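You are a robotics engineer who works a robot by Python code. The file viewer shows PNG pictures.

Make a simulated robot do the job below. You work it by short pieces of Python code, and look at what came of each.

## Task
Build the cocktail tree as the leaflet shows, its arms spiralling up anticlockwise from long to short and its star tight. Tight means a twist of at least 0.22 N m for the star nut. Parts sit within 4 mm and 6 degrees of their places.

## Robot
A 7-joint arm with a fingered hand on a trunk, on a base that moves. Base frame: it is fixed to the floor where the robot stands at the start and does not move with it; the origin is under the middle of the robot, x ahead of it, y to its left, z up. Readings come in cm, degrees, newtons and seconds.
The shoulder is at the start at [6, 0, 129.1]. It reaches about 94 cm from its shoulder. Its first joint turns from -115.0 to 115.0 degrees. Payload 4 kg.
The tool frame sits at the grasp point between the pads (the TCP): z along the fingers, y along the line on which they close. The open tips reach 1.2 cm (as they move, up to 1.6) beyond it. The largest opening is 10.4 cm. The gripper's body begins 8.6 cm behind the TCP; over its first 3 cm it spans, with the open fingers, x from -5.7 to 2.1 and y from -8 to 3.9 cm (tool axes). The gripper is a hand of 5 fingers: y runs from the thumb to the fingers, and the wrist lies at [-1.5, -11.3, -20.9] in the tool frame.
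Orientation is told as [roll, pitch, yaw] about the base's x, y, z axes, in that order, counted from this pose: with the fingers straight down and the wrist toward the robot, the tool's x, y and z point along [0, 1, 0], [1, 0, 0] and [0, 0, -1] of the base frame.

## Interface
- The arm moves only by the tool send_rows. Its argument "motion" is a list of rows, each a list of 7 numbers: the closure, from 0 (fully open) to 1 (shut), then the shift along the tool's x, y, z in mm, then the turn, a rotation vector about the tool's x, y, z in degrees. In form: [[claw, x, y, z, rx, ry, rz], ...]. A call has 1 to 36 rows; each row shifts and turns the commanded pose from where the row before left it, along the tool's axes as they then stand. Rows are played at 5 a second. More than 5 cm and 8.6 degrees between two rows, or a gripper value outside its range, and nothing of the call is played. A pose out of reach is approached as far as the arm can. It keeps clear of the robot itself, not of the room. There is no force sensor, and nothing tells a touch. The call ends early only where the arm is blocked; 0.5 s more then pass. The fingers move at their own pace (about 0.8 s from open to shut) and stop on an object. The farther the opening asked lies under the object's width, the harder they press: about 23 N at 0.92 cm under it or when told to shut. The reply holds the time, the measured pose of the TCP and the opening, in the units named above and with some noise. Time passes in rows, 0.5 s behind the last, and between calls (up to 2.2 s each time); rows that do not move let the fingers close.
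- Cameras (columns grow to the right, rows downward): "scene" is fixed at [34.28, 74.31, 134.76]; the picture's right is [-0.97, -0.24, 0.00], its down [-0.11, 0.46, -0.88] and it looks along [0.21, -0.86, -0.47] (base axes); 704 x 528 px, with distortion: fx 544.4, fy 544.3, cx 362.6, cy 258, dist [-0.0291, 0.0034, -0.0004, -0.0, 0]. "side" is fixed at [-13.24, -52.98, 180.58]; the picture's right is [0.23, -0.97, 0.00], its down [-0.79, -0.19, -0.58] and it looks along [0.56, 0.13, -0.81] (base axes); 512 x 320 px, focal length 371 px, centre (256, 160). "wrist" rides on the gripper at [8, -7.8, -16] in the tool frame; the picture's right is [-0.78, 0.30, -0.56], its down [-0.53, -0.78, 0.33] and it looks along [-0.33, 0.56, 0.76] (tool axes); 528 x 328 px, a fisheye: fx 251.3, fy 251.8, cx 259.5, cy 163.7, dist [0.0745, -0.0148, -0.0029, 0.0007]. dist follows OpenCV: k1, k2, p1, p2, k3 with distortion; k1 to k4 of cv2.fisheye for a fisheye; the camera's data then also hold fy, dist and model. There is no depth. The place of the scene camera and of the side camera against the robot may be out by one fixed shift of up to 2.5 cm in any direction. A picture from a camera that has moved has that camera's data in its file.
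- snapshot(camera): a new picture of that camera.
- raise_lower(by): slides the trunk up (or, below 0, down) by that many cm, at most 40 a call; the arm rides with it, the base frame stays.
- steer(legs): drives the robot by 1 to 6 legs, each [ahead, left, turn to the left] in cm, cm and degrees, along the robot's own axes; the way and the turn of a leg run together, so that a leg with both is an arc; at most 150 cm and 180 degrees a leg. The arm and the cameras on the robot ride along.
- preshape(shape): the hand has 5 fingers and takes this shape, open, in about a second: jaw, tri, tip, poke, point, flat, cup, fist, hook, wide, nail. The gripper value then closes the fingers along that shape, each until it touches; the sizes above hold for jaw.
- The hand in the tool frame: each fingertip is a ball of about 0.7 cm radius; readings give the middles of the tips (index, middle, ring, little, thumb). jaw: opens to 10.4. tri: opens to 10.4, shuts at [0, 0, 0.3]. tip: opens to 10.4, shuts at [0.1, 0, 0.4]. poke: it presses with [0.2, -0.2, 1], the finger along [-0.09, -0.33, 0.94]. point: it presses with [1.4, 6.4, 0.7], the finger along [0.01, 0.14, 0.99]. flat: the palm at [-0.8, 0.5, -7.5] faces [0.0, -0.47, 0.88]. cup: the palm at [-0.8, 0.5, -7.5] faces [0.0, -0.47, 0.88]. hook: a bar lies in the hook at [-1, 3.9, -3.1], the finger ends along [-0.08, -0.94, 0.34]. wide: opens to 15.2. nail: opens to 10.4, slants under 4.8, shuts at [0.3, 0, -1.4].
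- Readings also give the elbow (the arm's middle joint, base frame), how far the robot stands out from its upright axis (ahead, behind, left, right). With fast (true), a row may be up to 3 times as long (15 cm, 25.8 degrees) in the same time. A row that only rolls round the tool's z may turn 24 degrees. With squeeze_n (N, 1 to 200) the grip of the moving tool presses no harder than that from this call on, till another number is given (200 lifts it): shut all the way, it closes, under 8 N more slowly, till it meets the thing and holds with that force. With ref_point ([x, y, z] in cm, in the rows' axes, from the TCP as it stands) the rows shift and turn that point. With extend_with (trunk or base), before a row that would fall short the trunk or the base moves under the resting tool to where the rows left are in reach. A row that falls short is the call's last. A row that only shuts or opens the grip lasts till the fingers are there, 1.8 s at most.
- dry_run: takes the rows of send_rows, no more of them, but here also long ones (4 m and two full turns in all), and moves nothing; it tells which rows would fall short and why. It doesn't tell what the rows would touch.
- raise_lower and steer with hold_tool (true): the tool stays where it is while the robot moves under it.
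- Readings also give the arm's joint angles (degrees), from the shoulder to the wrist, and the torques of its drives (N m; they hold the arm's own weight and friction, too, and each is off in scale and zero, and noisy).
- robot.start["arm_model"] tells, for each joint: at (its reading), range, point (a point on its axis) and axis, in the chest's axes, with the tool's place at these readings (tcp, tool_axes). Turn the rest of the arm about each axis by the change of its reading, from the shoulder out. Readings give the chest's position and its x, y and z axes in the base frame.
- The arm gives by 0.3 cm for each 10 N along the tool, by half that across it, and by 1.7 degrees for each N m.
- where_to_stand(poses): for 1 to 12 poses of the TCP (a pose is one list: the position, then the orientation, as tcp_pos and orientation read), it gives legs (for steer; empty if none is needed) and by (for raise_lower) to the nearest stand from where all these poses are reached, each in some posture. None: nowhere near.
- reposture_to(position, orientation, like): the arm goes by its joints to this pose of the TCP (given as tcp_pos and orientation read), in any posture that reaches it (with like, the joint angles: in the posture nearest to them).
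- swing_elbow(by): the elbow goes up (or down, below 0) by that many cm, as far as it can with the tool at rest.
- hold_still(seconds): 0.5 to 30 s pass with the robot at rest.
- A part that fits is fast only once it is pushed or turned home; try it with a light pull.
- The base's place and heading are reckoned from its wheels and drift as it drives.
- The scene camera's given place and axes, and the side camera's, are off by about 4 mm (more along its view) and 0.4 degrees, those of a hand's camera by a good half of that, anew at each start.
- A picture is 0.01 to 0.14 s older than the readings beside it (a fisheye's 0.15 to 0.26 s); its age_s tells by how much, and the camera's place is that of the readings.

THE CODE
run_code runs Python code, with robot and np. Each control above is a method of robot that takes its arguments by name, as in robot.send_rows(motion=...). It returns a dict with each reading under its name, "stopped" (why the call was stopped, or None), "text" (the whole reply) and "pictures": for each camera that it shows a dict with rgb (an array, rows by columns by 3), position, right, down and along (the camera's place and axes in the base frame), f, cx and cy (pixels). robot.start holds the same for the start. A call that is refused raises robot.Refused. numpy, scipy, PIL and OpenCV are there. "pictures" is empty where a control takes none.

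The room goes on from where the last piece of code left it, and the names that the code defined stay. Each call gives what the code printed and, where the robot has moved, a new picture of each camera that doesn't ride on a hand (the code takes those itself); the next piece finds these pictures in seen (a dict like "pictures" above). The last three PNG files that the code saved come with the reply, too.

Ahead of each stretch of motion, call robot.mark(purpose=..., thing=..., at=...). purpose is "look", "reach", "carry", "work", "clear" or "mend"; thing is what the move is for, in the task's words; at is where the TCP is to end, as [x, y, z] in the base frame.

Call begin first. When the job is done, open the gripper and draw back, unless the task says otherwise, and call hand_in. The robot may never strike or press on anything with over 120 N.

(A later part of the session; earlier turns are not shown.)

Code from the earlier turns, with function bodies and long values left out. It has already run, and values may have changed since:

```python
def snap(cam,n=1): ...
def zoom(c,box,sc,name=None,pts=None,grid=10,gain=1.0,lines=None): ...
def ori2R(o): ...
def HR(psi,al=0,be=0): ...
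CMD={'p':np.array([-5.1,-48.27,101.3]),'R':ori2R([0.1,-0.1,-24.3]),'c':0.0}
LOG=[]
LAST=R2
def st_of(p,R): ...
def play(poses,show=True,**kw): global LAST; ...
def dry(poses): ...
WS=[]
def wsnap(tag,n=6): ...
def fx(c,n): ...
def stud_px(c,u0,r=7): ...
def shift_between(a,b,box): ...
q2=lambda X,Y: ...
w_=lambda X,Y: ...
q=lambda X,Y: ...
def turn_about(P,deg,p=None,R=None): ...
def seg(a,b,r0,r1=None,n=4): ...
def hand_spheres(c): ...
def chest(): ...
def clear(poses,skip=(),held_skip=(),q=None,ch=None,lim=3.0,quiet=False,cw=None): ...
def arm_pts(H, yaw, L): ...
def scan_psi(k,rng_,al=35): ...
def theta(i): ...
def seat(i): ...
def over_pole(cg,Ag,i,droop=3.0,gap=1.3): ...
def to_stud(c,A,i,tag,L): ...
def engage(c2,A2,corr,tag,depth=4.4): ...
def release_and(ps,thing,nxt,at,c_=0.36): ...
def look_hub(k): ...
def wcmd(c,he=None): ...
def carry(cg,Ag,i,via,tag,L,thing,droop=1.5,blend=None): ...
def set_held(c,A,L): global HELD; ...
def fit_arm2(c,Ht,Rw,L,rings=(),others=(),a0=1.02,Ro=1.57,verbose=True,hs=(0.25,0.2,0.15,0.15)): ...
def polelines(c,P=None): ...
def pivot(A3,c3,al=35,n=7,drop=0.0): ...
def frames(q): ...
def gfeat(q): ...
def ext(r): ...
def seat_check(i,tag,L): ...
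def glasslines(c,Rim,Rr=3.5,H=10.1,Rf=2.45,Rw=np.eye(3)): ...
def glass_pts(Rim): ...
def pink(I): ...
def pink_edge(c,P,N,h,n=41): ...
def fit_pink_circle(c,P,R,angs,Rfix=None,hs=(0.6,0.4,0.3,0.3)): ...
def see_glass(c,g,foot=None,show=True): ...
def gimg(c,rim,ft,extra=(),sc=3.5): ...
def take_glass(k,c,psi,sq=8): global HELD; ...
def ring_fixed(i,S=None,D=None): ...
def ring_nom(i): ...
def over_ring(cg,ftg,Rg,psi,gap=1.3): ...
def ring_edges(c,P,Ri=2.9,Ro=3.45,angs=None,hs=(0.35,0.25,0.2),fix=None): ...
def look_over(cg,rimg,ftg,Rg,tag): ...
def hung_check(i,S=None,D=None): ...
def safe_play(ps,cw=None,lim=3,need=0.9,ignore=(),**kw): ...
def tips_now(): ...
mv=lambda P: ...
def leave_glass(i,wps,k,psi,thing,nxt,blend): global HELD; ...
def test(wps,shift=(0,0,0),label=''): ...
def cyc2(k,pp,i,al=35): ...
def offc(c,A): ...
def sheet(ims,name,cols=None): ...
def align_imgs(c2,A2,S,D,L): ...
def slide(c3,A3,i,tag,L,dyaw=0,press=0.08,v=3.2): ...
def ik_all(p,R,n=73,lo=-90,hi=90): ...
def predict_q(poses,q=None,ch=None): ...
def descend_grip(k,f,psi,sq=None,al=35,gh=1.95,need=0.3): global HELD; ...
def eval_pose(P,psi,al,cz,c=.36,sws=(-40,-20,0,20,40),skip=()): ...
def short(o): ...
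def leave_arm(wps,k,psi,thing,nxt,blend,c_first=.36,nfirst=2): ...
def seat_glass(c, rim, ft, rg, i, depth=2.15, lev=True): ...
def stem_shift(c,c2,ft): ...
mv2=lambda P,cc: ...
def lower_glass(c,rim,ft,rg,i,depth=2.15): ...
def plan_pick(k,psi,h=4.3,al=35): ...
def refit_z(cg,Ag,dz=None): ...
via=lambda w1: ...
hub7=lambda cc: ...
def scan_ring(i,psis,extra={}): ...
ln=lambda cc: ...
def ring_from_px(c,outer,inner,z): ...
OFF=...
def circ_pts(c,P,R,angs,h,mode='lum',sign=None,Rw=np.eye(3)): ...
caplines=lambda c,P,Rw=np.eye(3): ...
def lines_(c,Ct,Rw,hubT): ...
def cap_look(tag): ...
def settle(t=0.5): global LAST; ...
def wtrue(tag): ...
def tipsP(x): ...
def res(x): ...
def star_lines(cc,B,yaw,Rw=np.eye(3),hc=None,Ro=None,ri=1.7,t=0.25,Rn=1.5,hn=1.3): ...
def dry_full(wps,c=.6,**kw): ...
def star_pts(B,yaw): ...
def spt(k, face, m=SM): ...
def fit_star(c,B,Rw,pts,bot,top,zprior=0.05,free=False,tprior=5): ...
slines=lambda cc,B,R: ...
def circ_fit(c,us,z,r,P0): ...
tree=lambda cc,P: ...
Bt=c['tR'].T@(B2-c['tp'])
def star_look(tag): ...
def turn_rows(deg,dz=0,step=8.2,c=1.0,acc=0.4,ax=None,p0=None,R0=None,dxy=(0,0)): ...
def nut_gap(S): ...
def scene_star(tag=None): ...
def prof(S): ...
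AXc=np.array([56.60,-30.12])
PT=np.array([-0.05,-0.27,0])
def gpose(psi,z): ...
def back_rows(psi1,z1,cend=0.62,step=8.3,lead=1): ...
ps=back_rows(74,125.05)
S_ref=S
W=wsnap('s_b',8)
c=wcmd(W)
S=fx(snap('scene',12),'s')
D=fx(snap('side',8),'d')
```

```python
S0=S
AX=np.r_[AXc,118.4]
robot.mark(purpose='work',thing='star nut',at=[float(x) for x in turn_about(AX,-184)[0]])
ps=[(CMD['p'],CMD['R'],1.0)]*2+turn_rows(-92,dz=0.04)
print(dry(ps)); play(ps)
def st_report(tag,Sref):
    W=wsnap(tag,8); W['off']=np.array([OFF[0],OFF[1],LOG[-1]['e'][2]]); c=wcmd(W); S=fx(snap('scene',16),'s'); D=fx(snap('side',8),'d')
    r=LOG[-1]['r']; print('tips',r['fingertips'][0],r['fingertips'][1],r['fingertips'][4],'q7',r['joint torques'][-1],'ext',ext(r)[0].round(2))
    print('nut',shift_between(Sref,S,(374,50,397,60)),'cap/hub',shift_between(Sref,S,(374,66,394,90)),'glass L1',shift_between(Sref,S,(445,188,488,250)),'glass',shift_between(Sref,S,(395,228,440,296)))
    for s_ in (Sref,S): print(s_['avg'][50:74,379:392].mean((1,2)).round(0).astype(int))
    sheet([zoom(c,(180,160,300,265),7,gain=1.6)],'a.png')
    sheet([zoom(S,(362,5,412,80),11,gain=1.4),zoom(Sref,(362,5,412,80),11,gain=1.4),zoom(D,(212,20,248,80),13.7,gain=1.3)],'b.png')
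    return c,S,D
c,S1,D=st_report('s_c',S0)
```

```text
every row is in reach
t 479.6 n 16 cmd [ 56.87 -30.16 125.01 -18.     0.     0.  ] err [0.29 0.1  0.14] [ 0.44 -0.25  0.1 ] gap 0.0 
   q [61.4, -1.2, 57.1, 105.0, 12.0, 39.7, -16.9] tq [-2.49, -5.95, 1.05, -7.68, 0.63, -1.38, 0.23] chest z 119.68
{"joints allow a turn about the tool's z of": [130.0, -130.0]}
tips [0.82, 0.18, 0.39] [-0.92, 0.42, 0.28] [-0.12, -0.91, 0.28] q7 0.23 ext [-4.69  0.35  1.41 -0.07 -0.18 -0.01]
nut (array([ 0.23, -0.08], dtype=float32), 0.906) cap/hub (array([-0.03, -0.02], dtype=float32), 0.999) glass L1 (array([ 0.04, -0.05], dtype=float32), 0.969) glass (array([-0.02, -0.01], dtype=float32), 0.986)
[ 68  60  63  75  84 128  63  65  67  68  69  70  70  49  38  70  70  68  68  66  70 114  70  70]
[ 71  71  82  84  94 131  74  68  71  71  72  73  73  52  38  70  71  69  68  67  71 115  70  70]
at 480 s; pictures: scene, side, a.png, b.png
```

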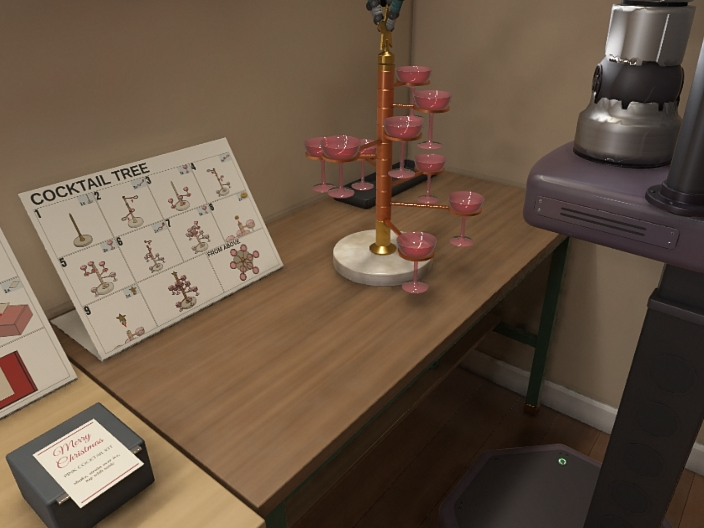

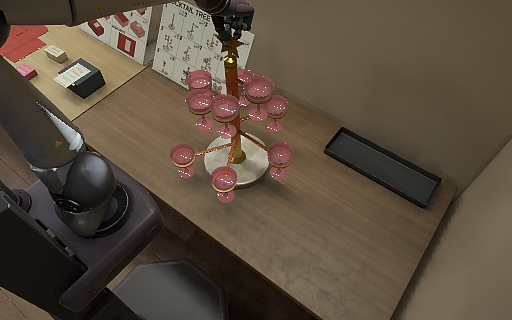

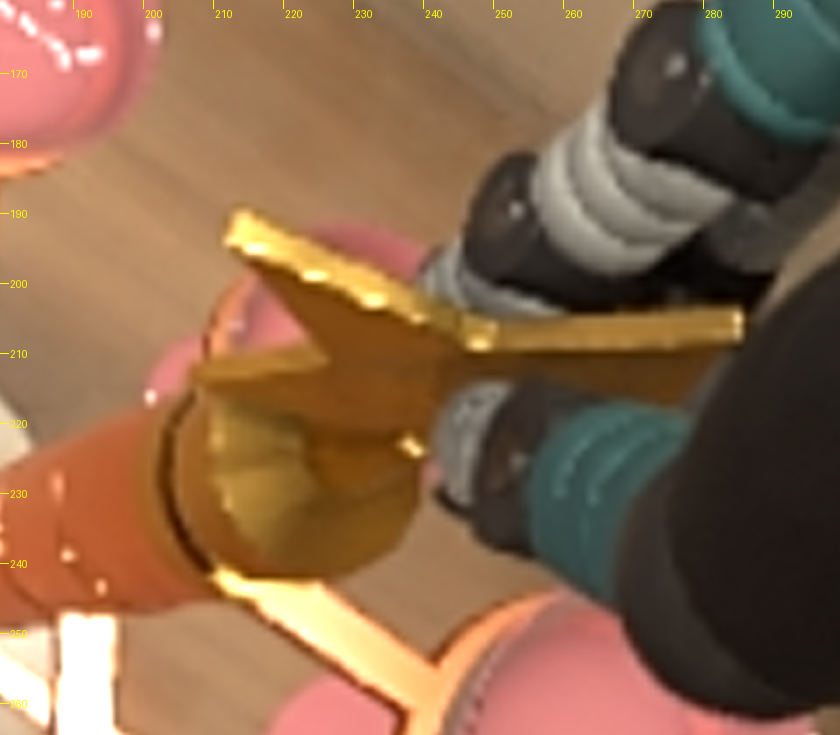

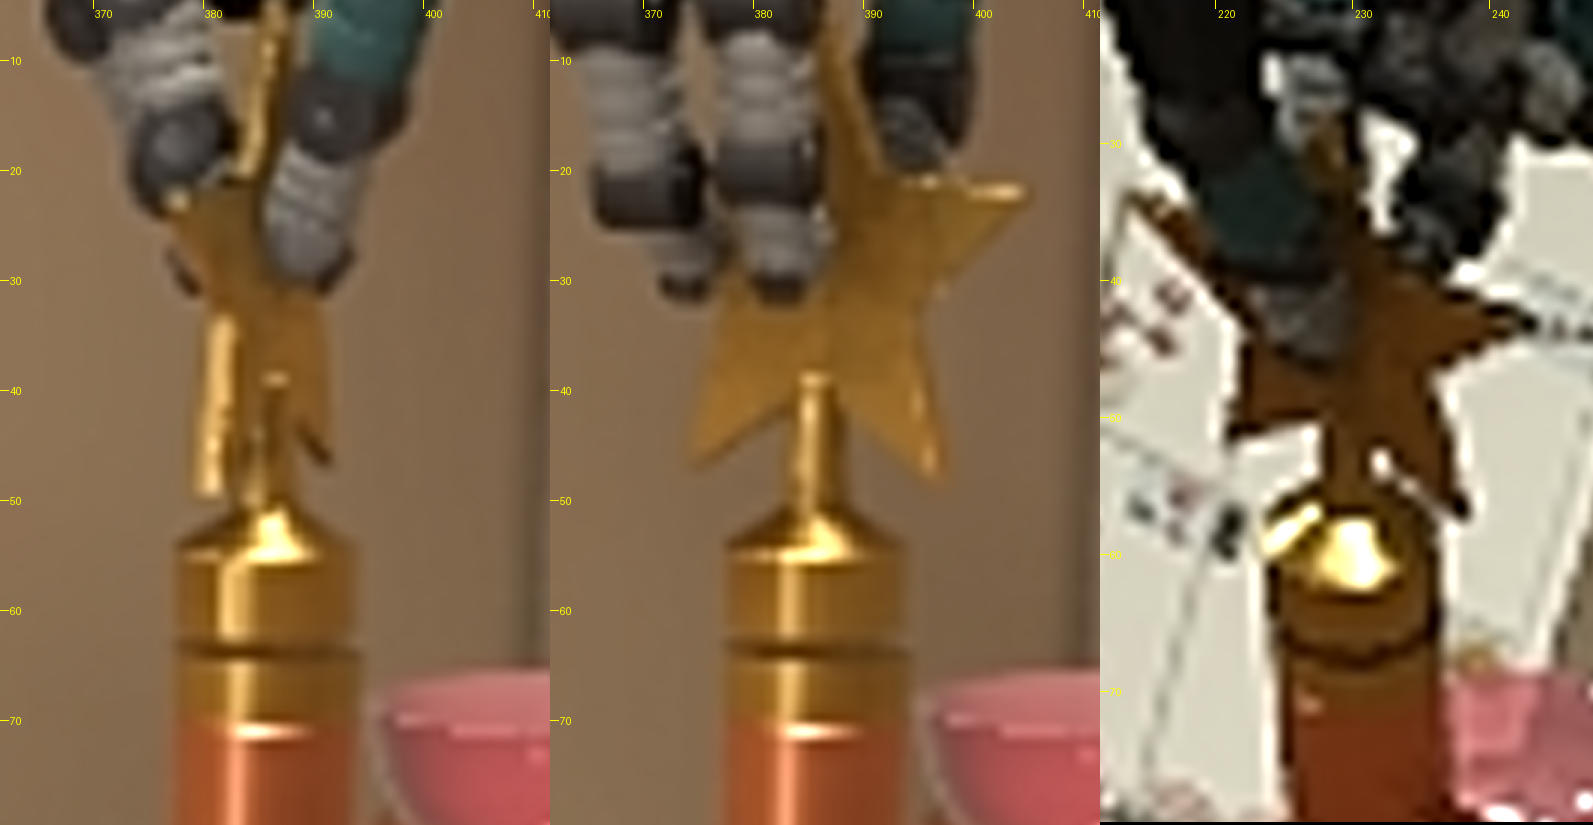

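```python
Sx=fx(snap('scene',40),'s'); Dx=fx(snap('side',30),'d')
sheet([zoom(Sx,(85,275,165,355),11,gain=1.5),zoom(Sx,(150,255,230,335),11,gain=1.5)],'a.png')
sheet([zoom(Dx,(150,5,260,100),11,gain=1.2)],'b.png')
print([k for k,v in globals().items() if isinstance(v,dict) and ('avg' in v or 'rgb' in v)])
print(list(WS.keys())[-40:] if isinstance(WS,dict) else len(WS))
```

```text
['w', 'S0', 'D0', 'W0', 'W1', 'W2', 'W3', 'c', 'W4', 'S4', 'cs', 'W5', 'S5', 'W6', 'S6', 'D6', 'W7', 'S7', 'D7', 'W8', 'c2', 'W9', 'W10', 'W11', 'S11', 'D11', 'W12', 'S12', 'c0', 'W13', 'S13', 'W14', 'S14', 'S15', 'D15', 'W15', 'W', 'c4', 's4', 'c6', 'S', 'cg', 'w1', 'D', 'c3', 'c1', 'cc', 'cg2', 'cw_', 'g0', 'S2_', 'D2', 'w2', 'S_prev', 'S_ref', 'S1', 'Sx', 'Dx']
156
at 480 s; pictures: a.png, b.png
```

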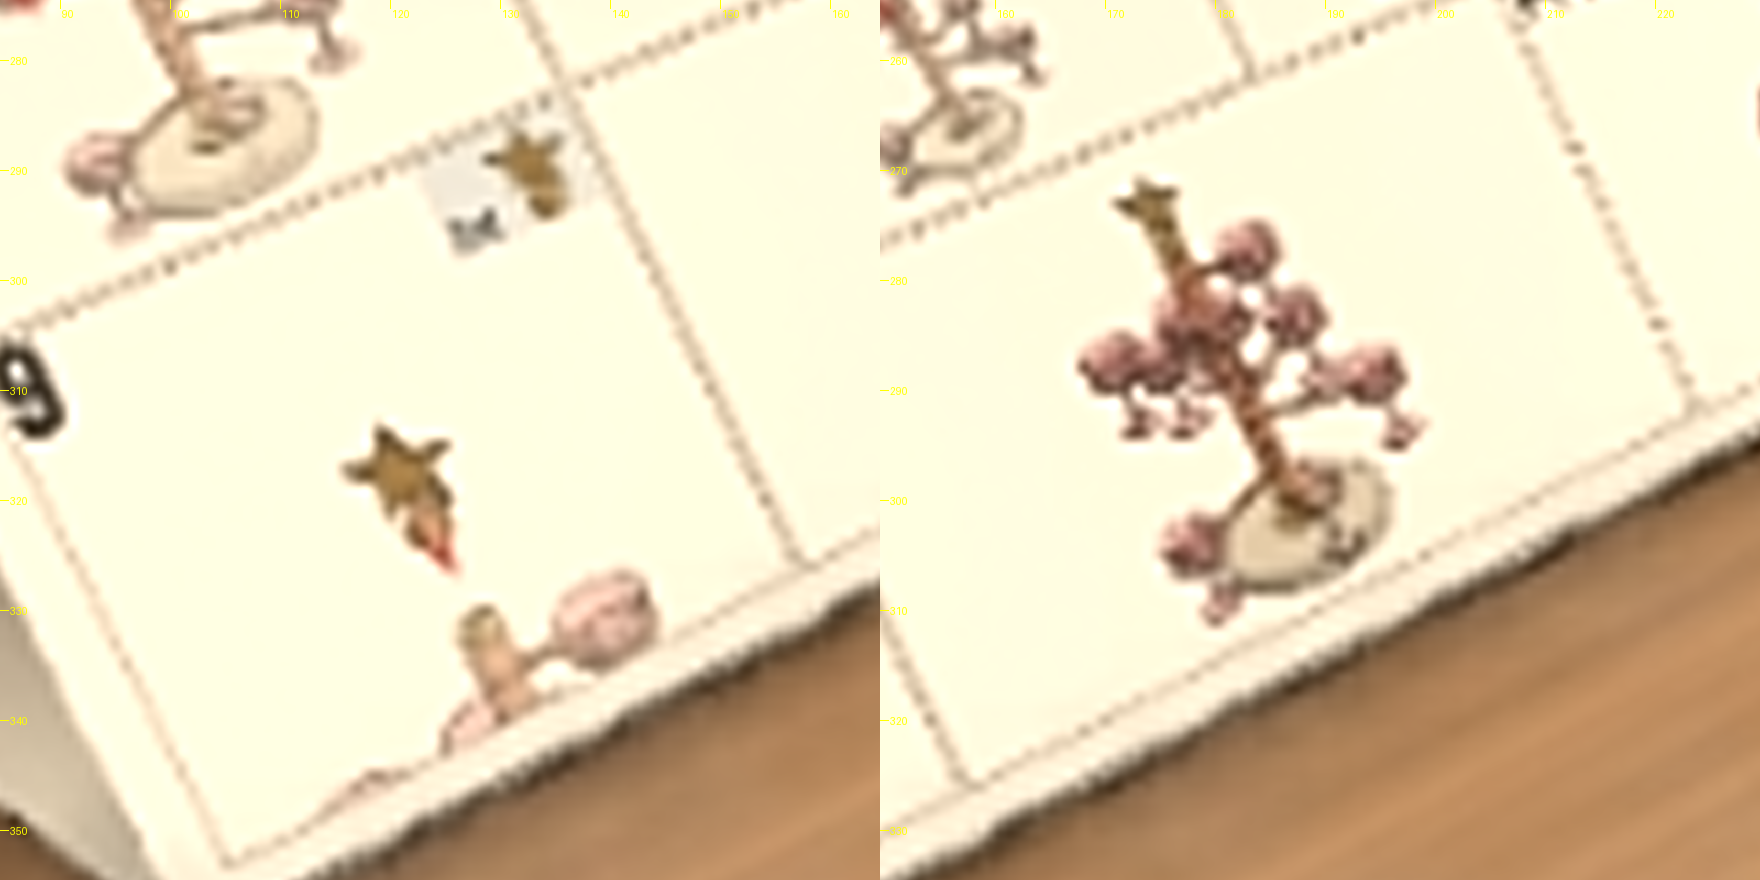

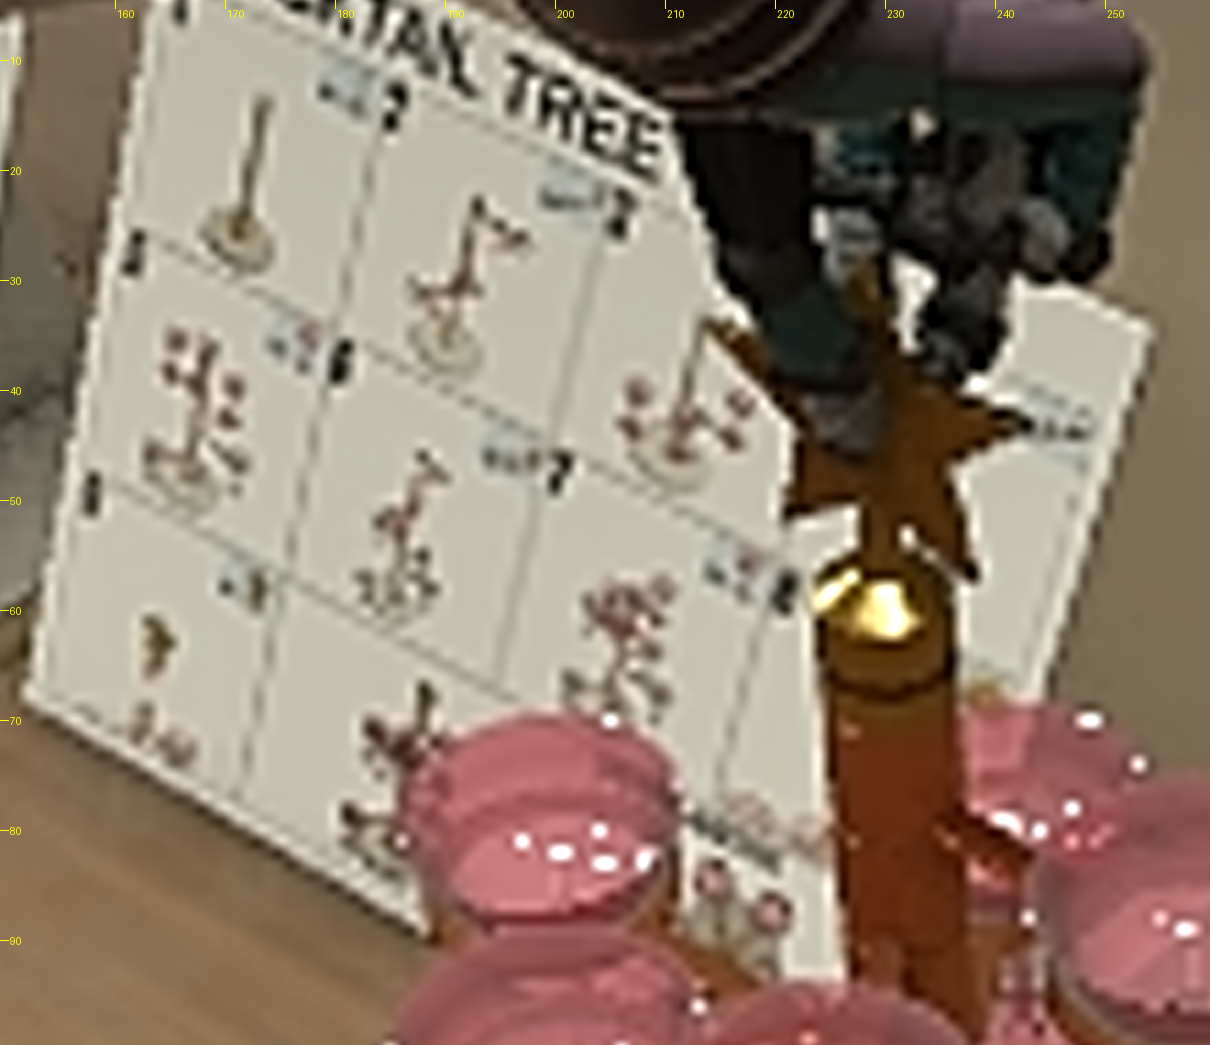

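```python
def gapw(S,cols=(378,393)):
    out=[]
    for x in range(*cols):
        v=S['avg'][58:70,x,:2].mean(1); up=v[2:4].mean(); dn=v[8:10].mean(); base=np.interp(np.arange(12),[3,8],[up,dn])
        out.append((1-v/base)[4:8])
    out=np.array(out); return out.sum(1), (out.clip(0)*np.arange(62,66)).sum()/out.clip(0).sum()
for nm in ('S_prev','S_ref','S0','S1','Sx'):
    w_,m_=gapw(globals()[nm]); print(nm,w_.round(2),w_.mean().round(3),round(m_,2))
sheet([zoom(globals()[nm],(372,44,398,76),17,gain=1.5) for nm in ('S_prev','S_ref','S0','Sx')],'a.png')
print(list(WS.keys())[-14:] if isinstance(WS,dict) else [w.get('name') for w in WS[-14:]])
```

```text
S_prev [ 0.18  0.29  0.53  0.68  0.89  1.36  1.22  0.88  0.71  0.56  0.41  0.37  0.36  0.18 -0.06] 0.572 63.57
S_ref [0.15 0.32 0.53 0.69 0.84 1.27 1.12 0.77 0.7  0.54 0.46 0.35 0.34 0.28 0.1 ] 0.564 63.61
S0 [0.17 0.36 0.51 0.7  0.83 1.26 1.12 0.73 0.64 0.53 0.49 0.37 0.35 0.34 0.14] 0.569 63.64
S1 [0.19 0.39 0.54 0.59 1.11 1.08 1.   0.74 0.58 0.45 0.45 0.41 0.36 0.36 0.17] 0.561 63.69
Sx [0.19 0.39 0.53 0.59 1.11 1.08 1.   0.74 0.58 0.45 0.44 0.39 0.36 0.37 0.18] 0.562 63.69
[None, None, None, None, None, None, None, None, None, None, None, None, None, None]
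at 480 s; pictures: a.png
```

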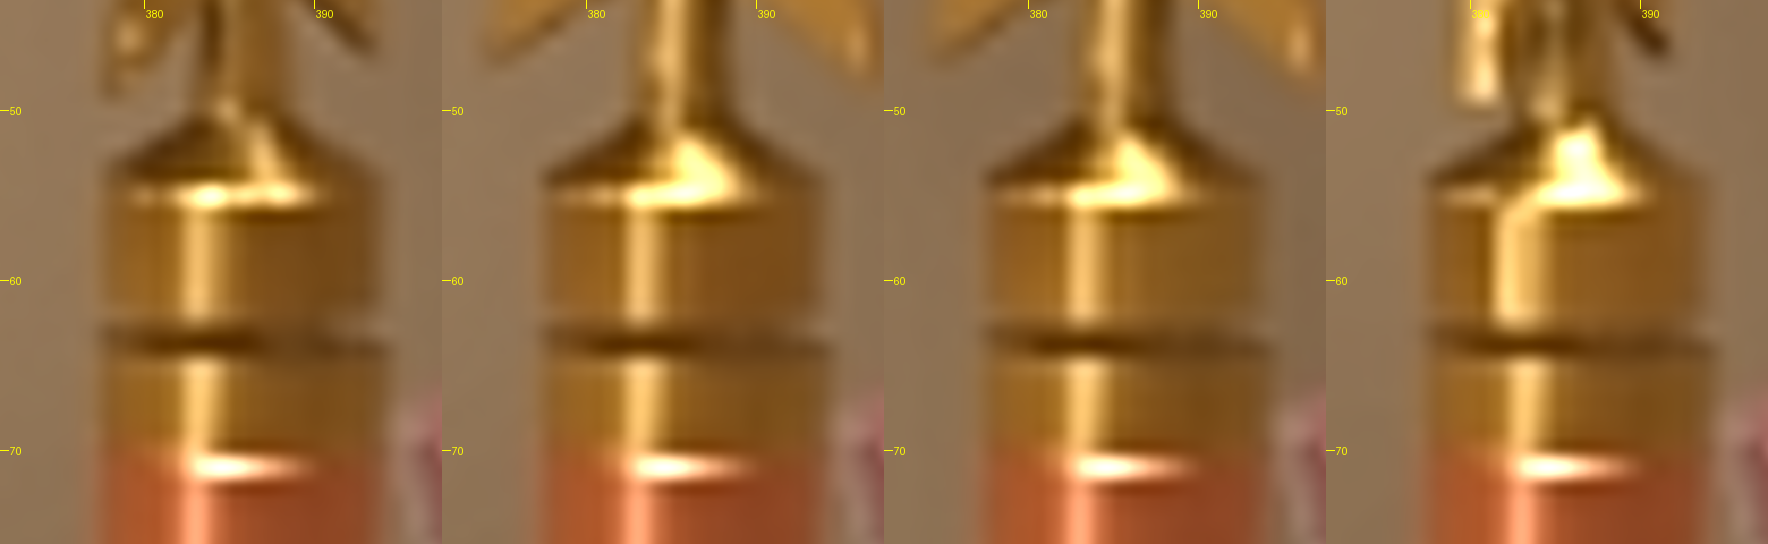

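```python
p0=CMD['p'].copy(); R0=CMD['R'].copy()
robot.mark(purpose='work',thing='star nut',at=[float(x) for x in p0+[0,0,0.35]])
play([(p0+[0,0,0.18],R0,1.0),(p0+[0,0,0.35],R0,1.0),(p0+[0,0,0.35],R0,1.0)])
c,S2,D=st_report('s_d',Sx); print(gapw(S2)[0].mean(),gapw(S2)[1]); print('star',shift_between(Sx,S2,(374,33,397,60)),'fingers',shift_between(Sx,S2,(370,3,400,22)))
```

```text
t 480.3 n 3 cmd [ 56.87 -30.16 125.36 -18.     0.     0.  ] err [ 0.07  0.08 -0.18] [ 0.6  -0.09 -0.  ] gap 0.0 
   q [61.4, -1.3, 57.0, 104.8, 12.1, 40.0, -17.0] tq [-2.88, -6.26, 0.68, -9.94, 0.83, -1.85, 0.22] chest z 119.67
{"joints allow a turn about the tool's z of": [130.0, -130.0]}
tips [0.82, 0.18, 0.39] [-0.61, 0.3, 0.28] [-0.01, -1.01, 0.27] q7 0.22 ext [-5.04  1.1  -3.31 -0.24 -0.22 -0.17]
nut (array([ 0.02, -0.01], dtype=float32), 0.995) cap/hub (array([0., 0.], dtype=float32), 1.0) glass L1 (array([ 0.  , -0.01], dtype=float32), 1.0) glass (array([-0.,  0.], dtype=float32), 1.0)
[ 71  71  82  84  94 131  74  68  71  71  72  73  73  52  38  70  71  69  68  67  71 115  69  70]
[ 71  73  78  80  89 126  75  69  71  72  73  74  74  53  39  70  71  68  68  67  71 115  70  70]
0.5478687145943082 63.70480628025181
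star (array([ 0.  , -0.01], dtype=float32), 0.996) fingers (array([ 0.07, -0.28], dtype=float32), 0.958)
at 480 s; pictures: scene, side, a.png, b.png
```

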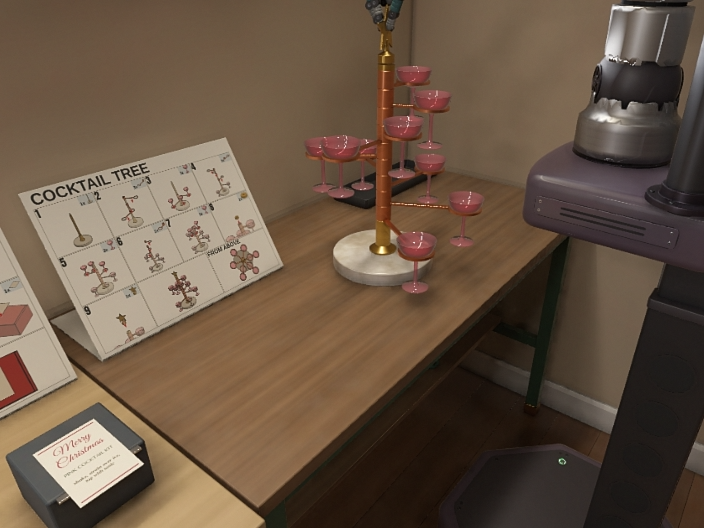

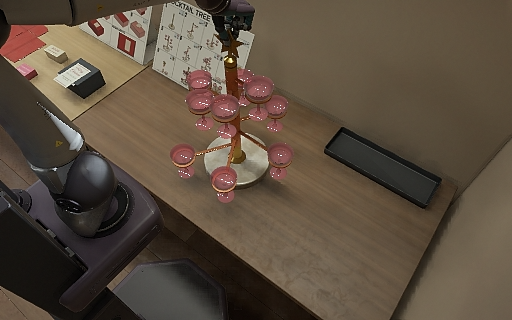

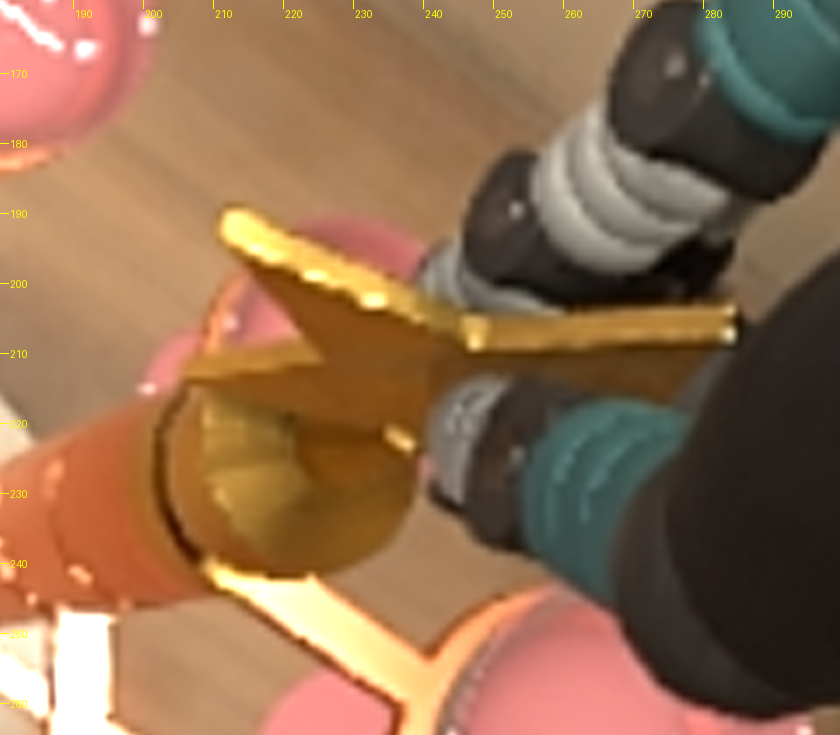

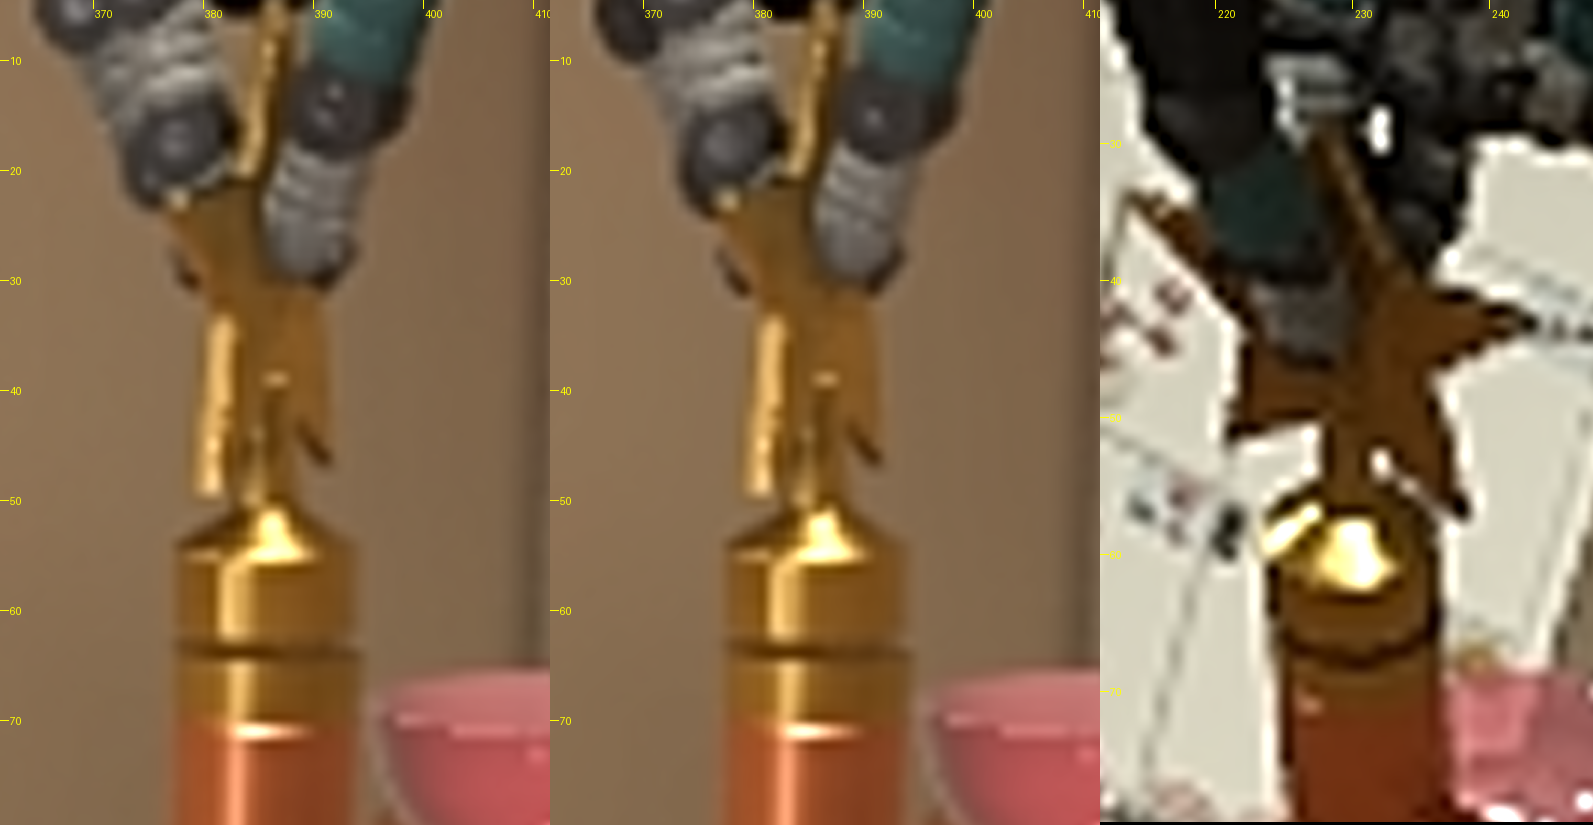

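```python
AXc=np.array([56.54,-30.12]); AX=np.r_[AXc,118.4]
ps=turn_rows(-92,dz=0.05,p0=p0+[-0.06,0,0],R0=R0)
ps[0]=(ps[0][0]+[0.03,0,0.15],ps[0][1],1.0)
robot.mark(purpose='work',thing='star nut',at=[float(x) for x in ps[-1][0]])
print(dry(ps)); play(ps)
c,S3,D=st_report('s_e',S_ref); print(gapw(S3)[0].mean(),gapw(S3)[1]); print('star',shift_between(S_ref,S3,(370,33,402,50)),shift_between(S0,S3,(370,34,402,50)),shift_between(S_ref,S3,(372,49,398,60)))
```

```text
every row is in reach
t 483.7 n 14 cmd [  56.49  -30.39  124.96 -110.      0.      0.  ] err [0.14 0.24 0.21] [0.07 0.19 0.3 ] gap 0.0 
   q [27.5, 23.6, 58.0, 86.8, -52.8, 98.2, 117.3] tq [-2.48, -16.32, 3.57, -5.97, -0.47, 0.19, 0.06] chest z 119.7
{"joints allow a turn about the tool's z of": [40.0, -50.0]}
tips [0.6, 0.24, 0.42] [-0.89, 0.33, 0.26] [0.09, -0.91, 0.29] q7 0.06 ext [-1.48 -1.49 -0.81 -0.01 -0.14 -0.03]
nut None cap/hub (array([0.01, 0.01], dtype=float32), 0.999) glass L1 (array([ 0.02, -0.01], dtype=float32), 0.996) glass (array([-0.04, -0.01], dtype=float32), 0.997)
[ 70  63  66  77  87 128  61  62  64  65  65  66  66  47  39  69  70  69  68  67  70 114  70  70]
[ 69  67  51  47  47  62  98  69  70  70  70  70  72  58  41  68  70  68  68  66  70 113  70  70]
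0.4703870796513087 63.77163061386897
star (array([0.02, 0.02], dtype=float32), 0.771) (array([ 0.03, -0.26], dtype=float32), 0.733) None
at 484 s; pictures: scene, side, a.png, b.png
```

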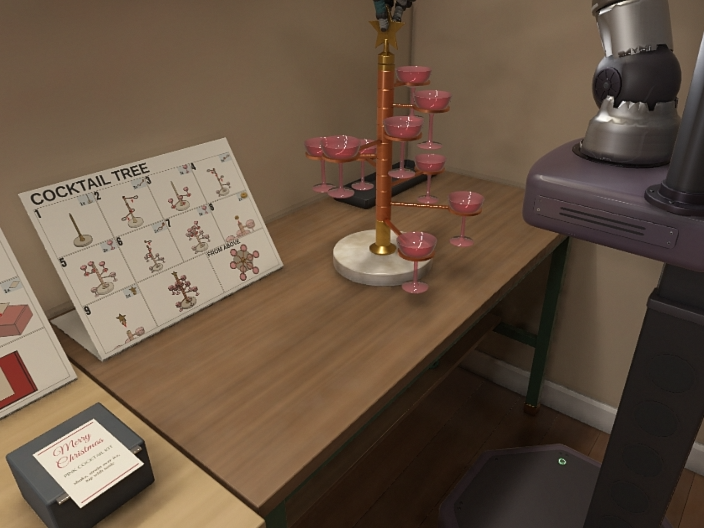

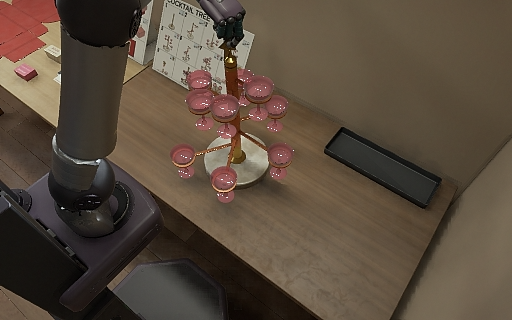

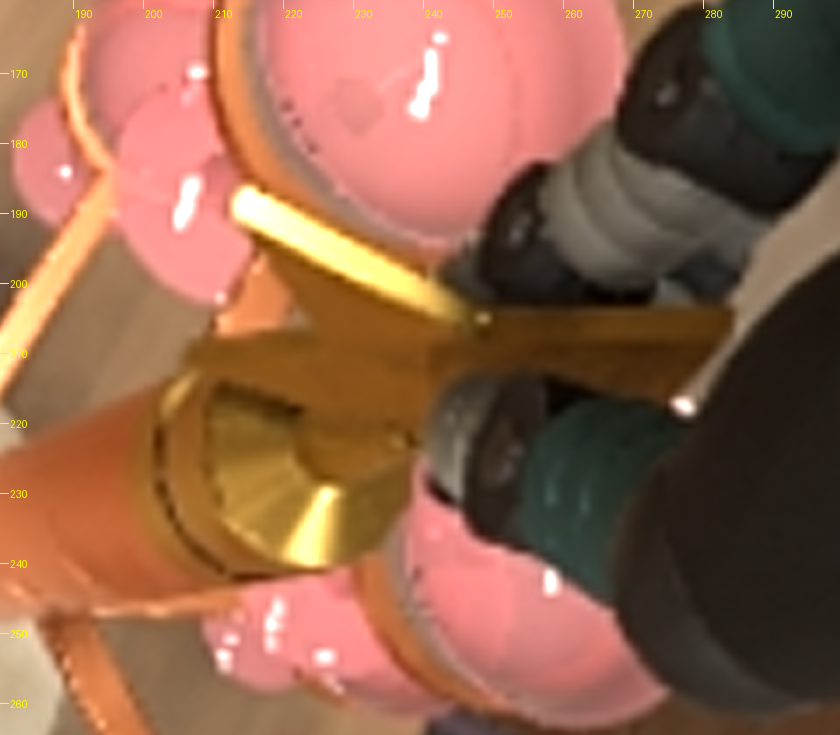

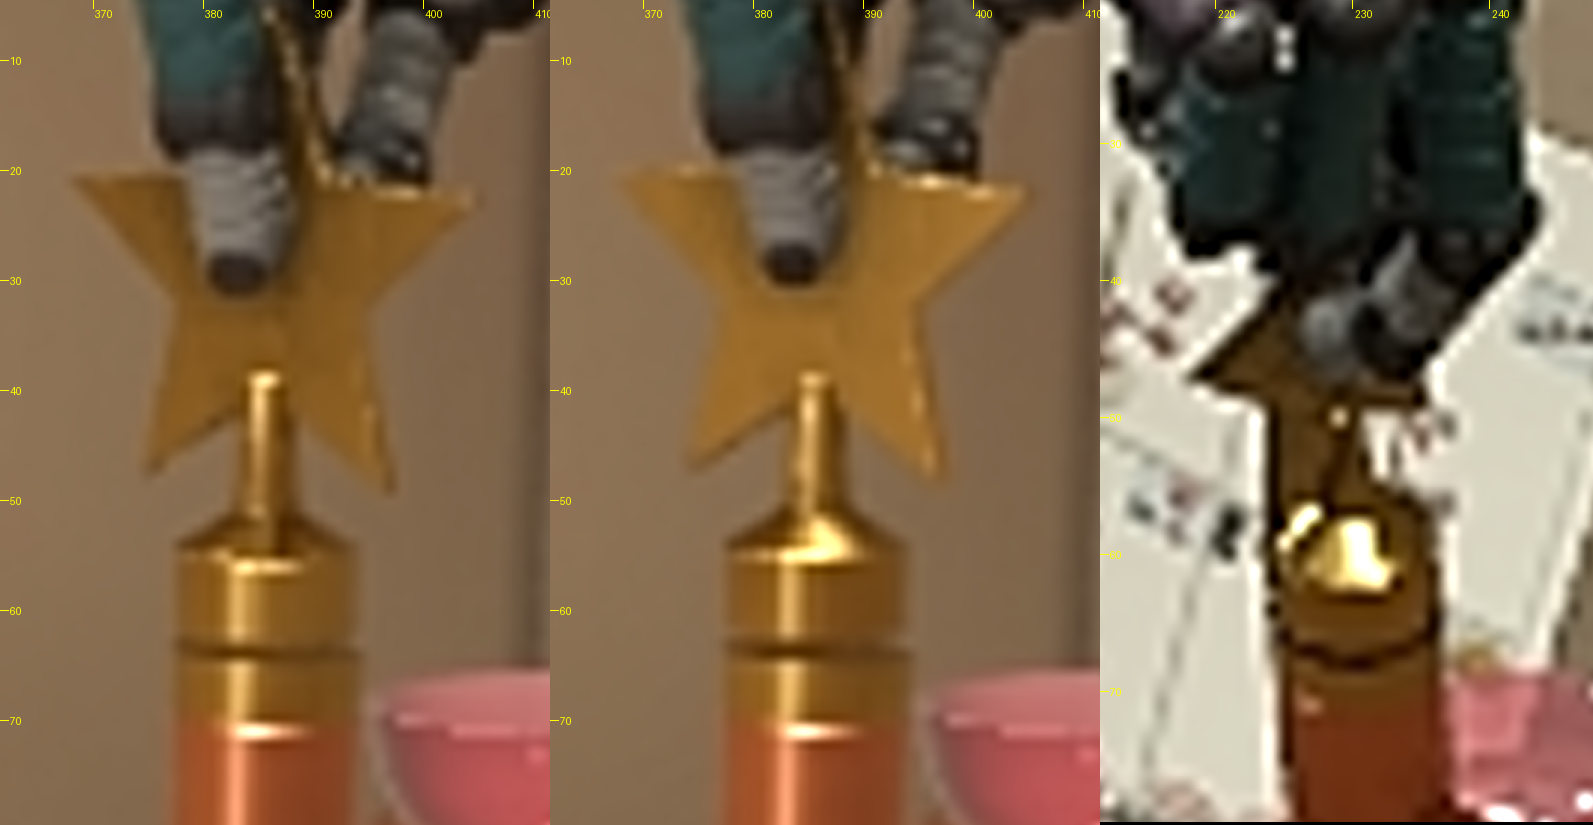

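```python
def goldness(S):
    a=S['avg'].astype(float); g=(a[...,0]-a[...,2])/(a.sum(2)+1e-6); return g
def sil(S):
    a=S['avg'].astype(float); b=a[...,2]
    out={}
    # cone shoulders: wall above, brass below (blue channel)
    for nm,xs,y0,y1 in (('coneL',(379,380,381),49,57),('coneR',(390,391,392),49,58),('armL',(371,372,373,374),17,23)):
        v=[]
        for x in xs:
            col=b[y0:y1,x]; hi=col[0] if nm=='armL' else col[:2].mean(); lo=col[-3:].min(); v.append(y0-.5+np.clip((col-lo)/(hi-lo),0,1)[:int(np.argmin(col[-4:]))+len(col)-3].sum())
        out[nm]=np.round(np.mean(v),2)
    return out
for nm in ('S_prev','S_ref','S0','Sx','S2','S3'): print(nm,sil(globals()[nm]))
def bl(S): 
    d=dict(S); g=goldness(S)*600; d['avg']=np.dstack([g]*3).astype(np.float32); return d
print(shift_between(bl(S_ref),bl(S3),(370,33,402,56)),shift_between(bl(S0),bl(S3),(370,34,402,56)))
sheet([zoom(globals()[nm],(372,44,398,76),17,gain=1.5) for nm in ('S_ref','S3')]+[zoom(bl(globals()[nm]),(372,44,398,76),17) for nm in ('S_ref','S3')],'a.png')
print(S_ref['avg'][60:68,377:394,0].round().astype(int)); print(S3['avg'][60:68,377:394,0].round().astype(int))
```

```text
S_prev {'coneL': np.float64(52.04), 'coneR': np.float64(52.55), 'armL': np.float64(18.66)}
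S_ref {'coneL': np.float64(52.3), 'coneR': np.float64(52.29), 'armL': np.float64(19.93)}
S0 {'coneL': np.float64(52.31), 'coneR': np.float64(51.92), 'armL': np.float64(19.46)}
Sx {'coneL': np.float64(52.15), 'coneR': np.float64(52.79), 'armL': np.float64(19.43)}
S2 {'coneL': np.float64(52.17), 'coneR': np.float64(52.71), 'armL': np.float64(18.95)}
S3 {'coneL': np.float64(52.57), 'coneR': np.float64(52.31), 'armL': np.float64(20.45)}
(array([-0.16,  0.42], dtype=float32), 0.905) (array([-0.14,  0.4 ], dtype=float32), 0.904)
[[101  94  96  99 102 109 161 137 100  96  86  84  83  82  81  81  81]
 [100  94  97 100 102 111 161 135 101  94  86  85  82  81  80  80  80]
 [100  98  98  97  99 110 149 129 100  93  86  83  80  80  81  82  85]
 [ 94  81  80  78  78  78  89  82  75  73  73  74  76  72  74  81  87]
 [ 97  85  82  75  64  63  68  66  61  63  67  69  70  68  68  71  72]
 [100  96 101 104 106 122 158 147 106  90  81  78  76  76  76  77  80]
 [100  96 100 104 106 123 169 153 109  95  89  85  83  80  80  82  83]
 [100  95 100 103 105 122 169 149 108  95  90  86  84  81  82  82  82]]
[[100  93  96  99  99 119 162 139 120 100  94  93  90  88  87  86  85]
 [100  93  96  98  99 119 161 138 119 101  94  92  90  88  86  85  84]
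 [100  91  93  98 100 120 164 139 118 100  93  91  89  87  85  84  84]
 [ 93  77  79  84  85  93 113 103  99  92  91  84  83  81  76  79  84]
 [ 96  84  80  76  71  65  72  71  69  69  71  72  72  70  69  73  73]
 [ 98  92  97 100 104 120 157 146 106  88  83  81  78  78  80  81  82]
 [ 98  92  98 100 103 121 168 152 109  97  91  87  85  82  83  84  83]
 [ 98  93  97 100 103 121 168 147 107  96  90  86  85  82  83  83  83]]
at 484 s; pictures: a.png
```

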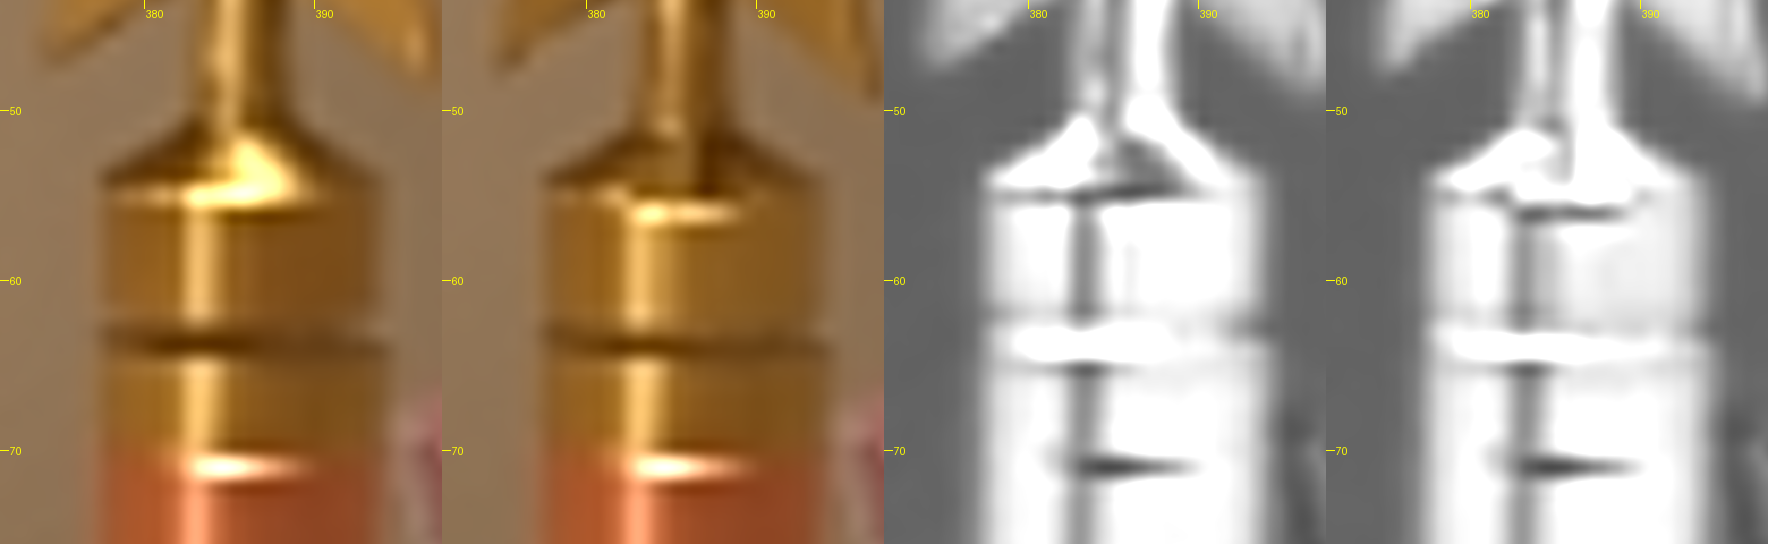

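```python
ps=back_rows(71,125.0,cend=0.7); print(len(ps),dry(ps))
robot.mark(purpose='reach',thing='star nut',at=[float(x) for x in ps[-1][0]])
play(ps)
ps=[(CMD['p'],CMD['R'],1.0)]*2+turn_rows(-181,dz=0.07,step=8.4)
robot.mark(purpose='work',thing='star nut',at=[float(x) for x in ps[-1][0]])
d_=dry(ps); print(len(ps),d_); assert d_.startswith('every')
play(ps)
c,S4_,D=st_report('s_f',S3); print(gapw(S4_)[0].mean(),gapw(S4_)[1]); print('star',shift_between(bl(S3),bl(S4_),(370,33,402,56)),shift_between(bl(S_ref),bl(S4_),(370,33,402,56)))
print(S4_['avg'][60:68,377:394,0].round().astype(int))
```

```text
26 every row is in reach
t 491.2 n 26 cmd [ 56.58 -29.85 125.    71.     0.     0.  ] err [0.02 0.26 0.18] [ 0.44 -0.26 -0.3 ] gap 3.23 
   q [52.7, 34.9, 64.5, 77.5, 6.4, 84.5, -88.9] tq [-2.56, -16.82, 3.66, -5.02, 0.95, -0.03, 0.09] chest z 119.66
{"joints allow a turn about the tool's z of": [160.0, -50.0]}
26 every row is in reach
t 497.6 n 26 cmd [  56.49  -30.39  124.93 -110.      0.      0.  ] err [0.24 0.12 0.22] [ 0.21 -0.29 -0.  ] gap 0.0 
   q [28.0, 23.6, 58.7, 87.0, -52.7, 98.1, 117.9] tq [-1.61, -16.39, 2.23, -4.74, -0.07, 2.45, -0.14] chest z 119.74
{"joints allow a turn about the tool's z of": [40.0, -50.0]}
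tips [0.72, 0.35, 0.4] [-1.27, 0.46, 0.31] [-0.14, -0.73, 0.26] q7 -0.14 ext [ 6.11 -1.82 -2.55 -0.09 -0.45  0.22]
nut (array([ 1.25, -0.97], dtype=float32), 0.402) cap/hub (array([ 0.01, -0.01], dtype=float32), 0.998) glass L1 (array([0.02, 0.  ], dtype=float32), 0.997) glass (array([-0.01,  0.01], dtype=float32), 0.997)
[ 69  67  51  47  47  62  98  69  70  70  70  70  72  58  41  68  70  68  68  66  70 113  70  70]
[ 71  70  72  72  78  90 114  64  67  69  71  72  73  67  41  70  73  70  69  68  71 115  70  71]
0.38265376789853633 63.916917126787865
star (array([0.17, 0.1 ], dtype=float32), 0.914) (array([0.06, 0.66], dtype=float32), 0.976)
[[101  97 100 102 120 120 163 143 105  99  96  94  92  90  89  88  88]
 [101  97 100 104 122 122 164 143 106 100  96  93  92  90  88  88  88]
 [101  97 100 105 124 125 165 143 107 100  96  93  90  88  87  87  87]
 [ 98  85  86  96 110 111 138 128 105  99  94  92  88  85  83  83  85]
 [ 99  88  81  79  73  70  78  77  71  72  72  73  73  71  72  75  75]
 [ 99  98 103 108 111 126 159 150 109  90  85  83  80  78  81  83  84]
 [ 99  97 103 107 110 126 170 156 113 100  93  89  86  84  84  84  84]
 [ 99  97 102 106 108 124 170 151 110  98  92  88  85  83  83  83  83]]
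at 498 s; pictures: scene, side, a.png, b.png
```

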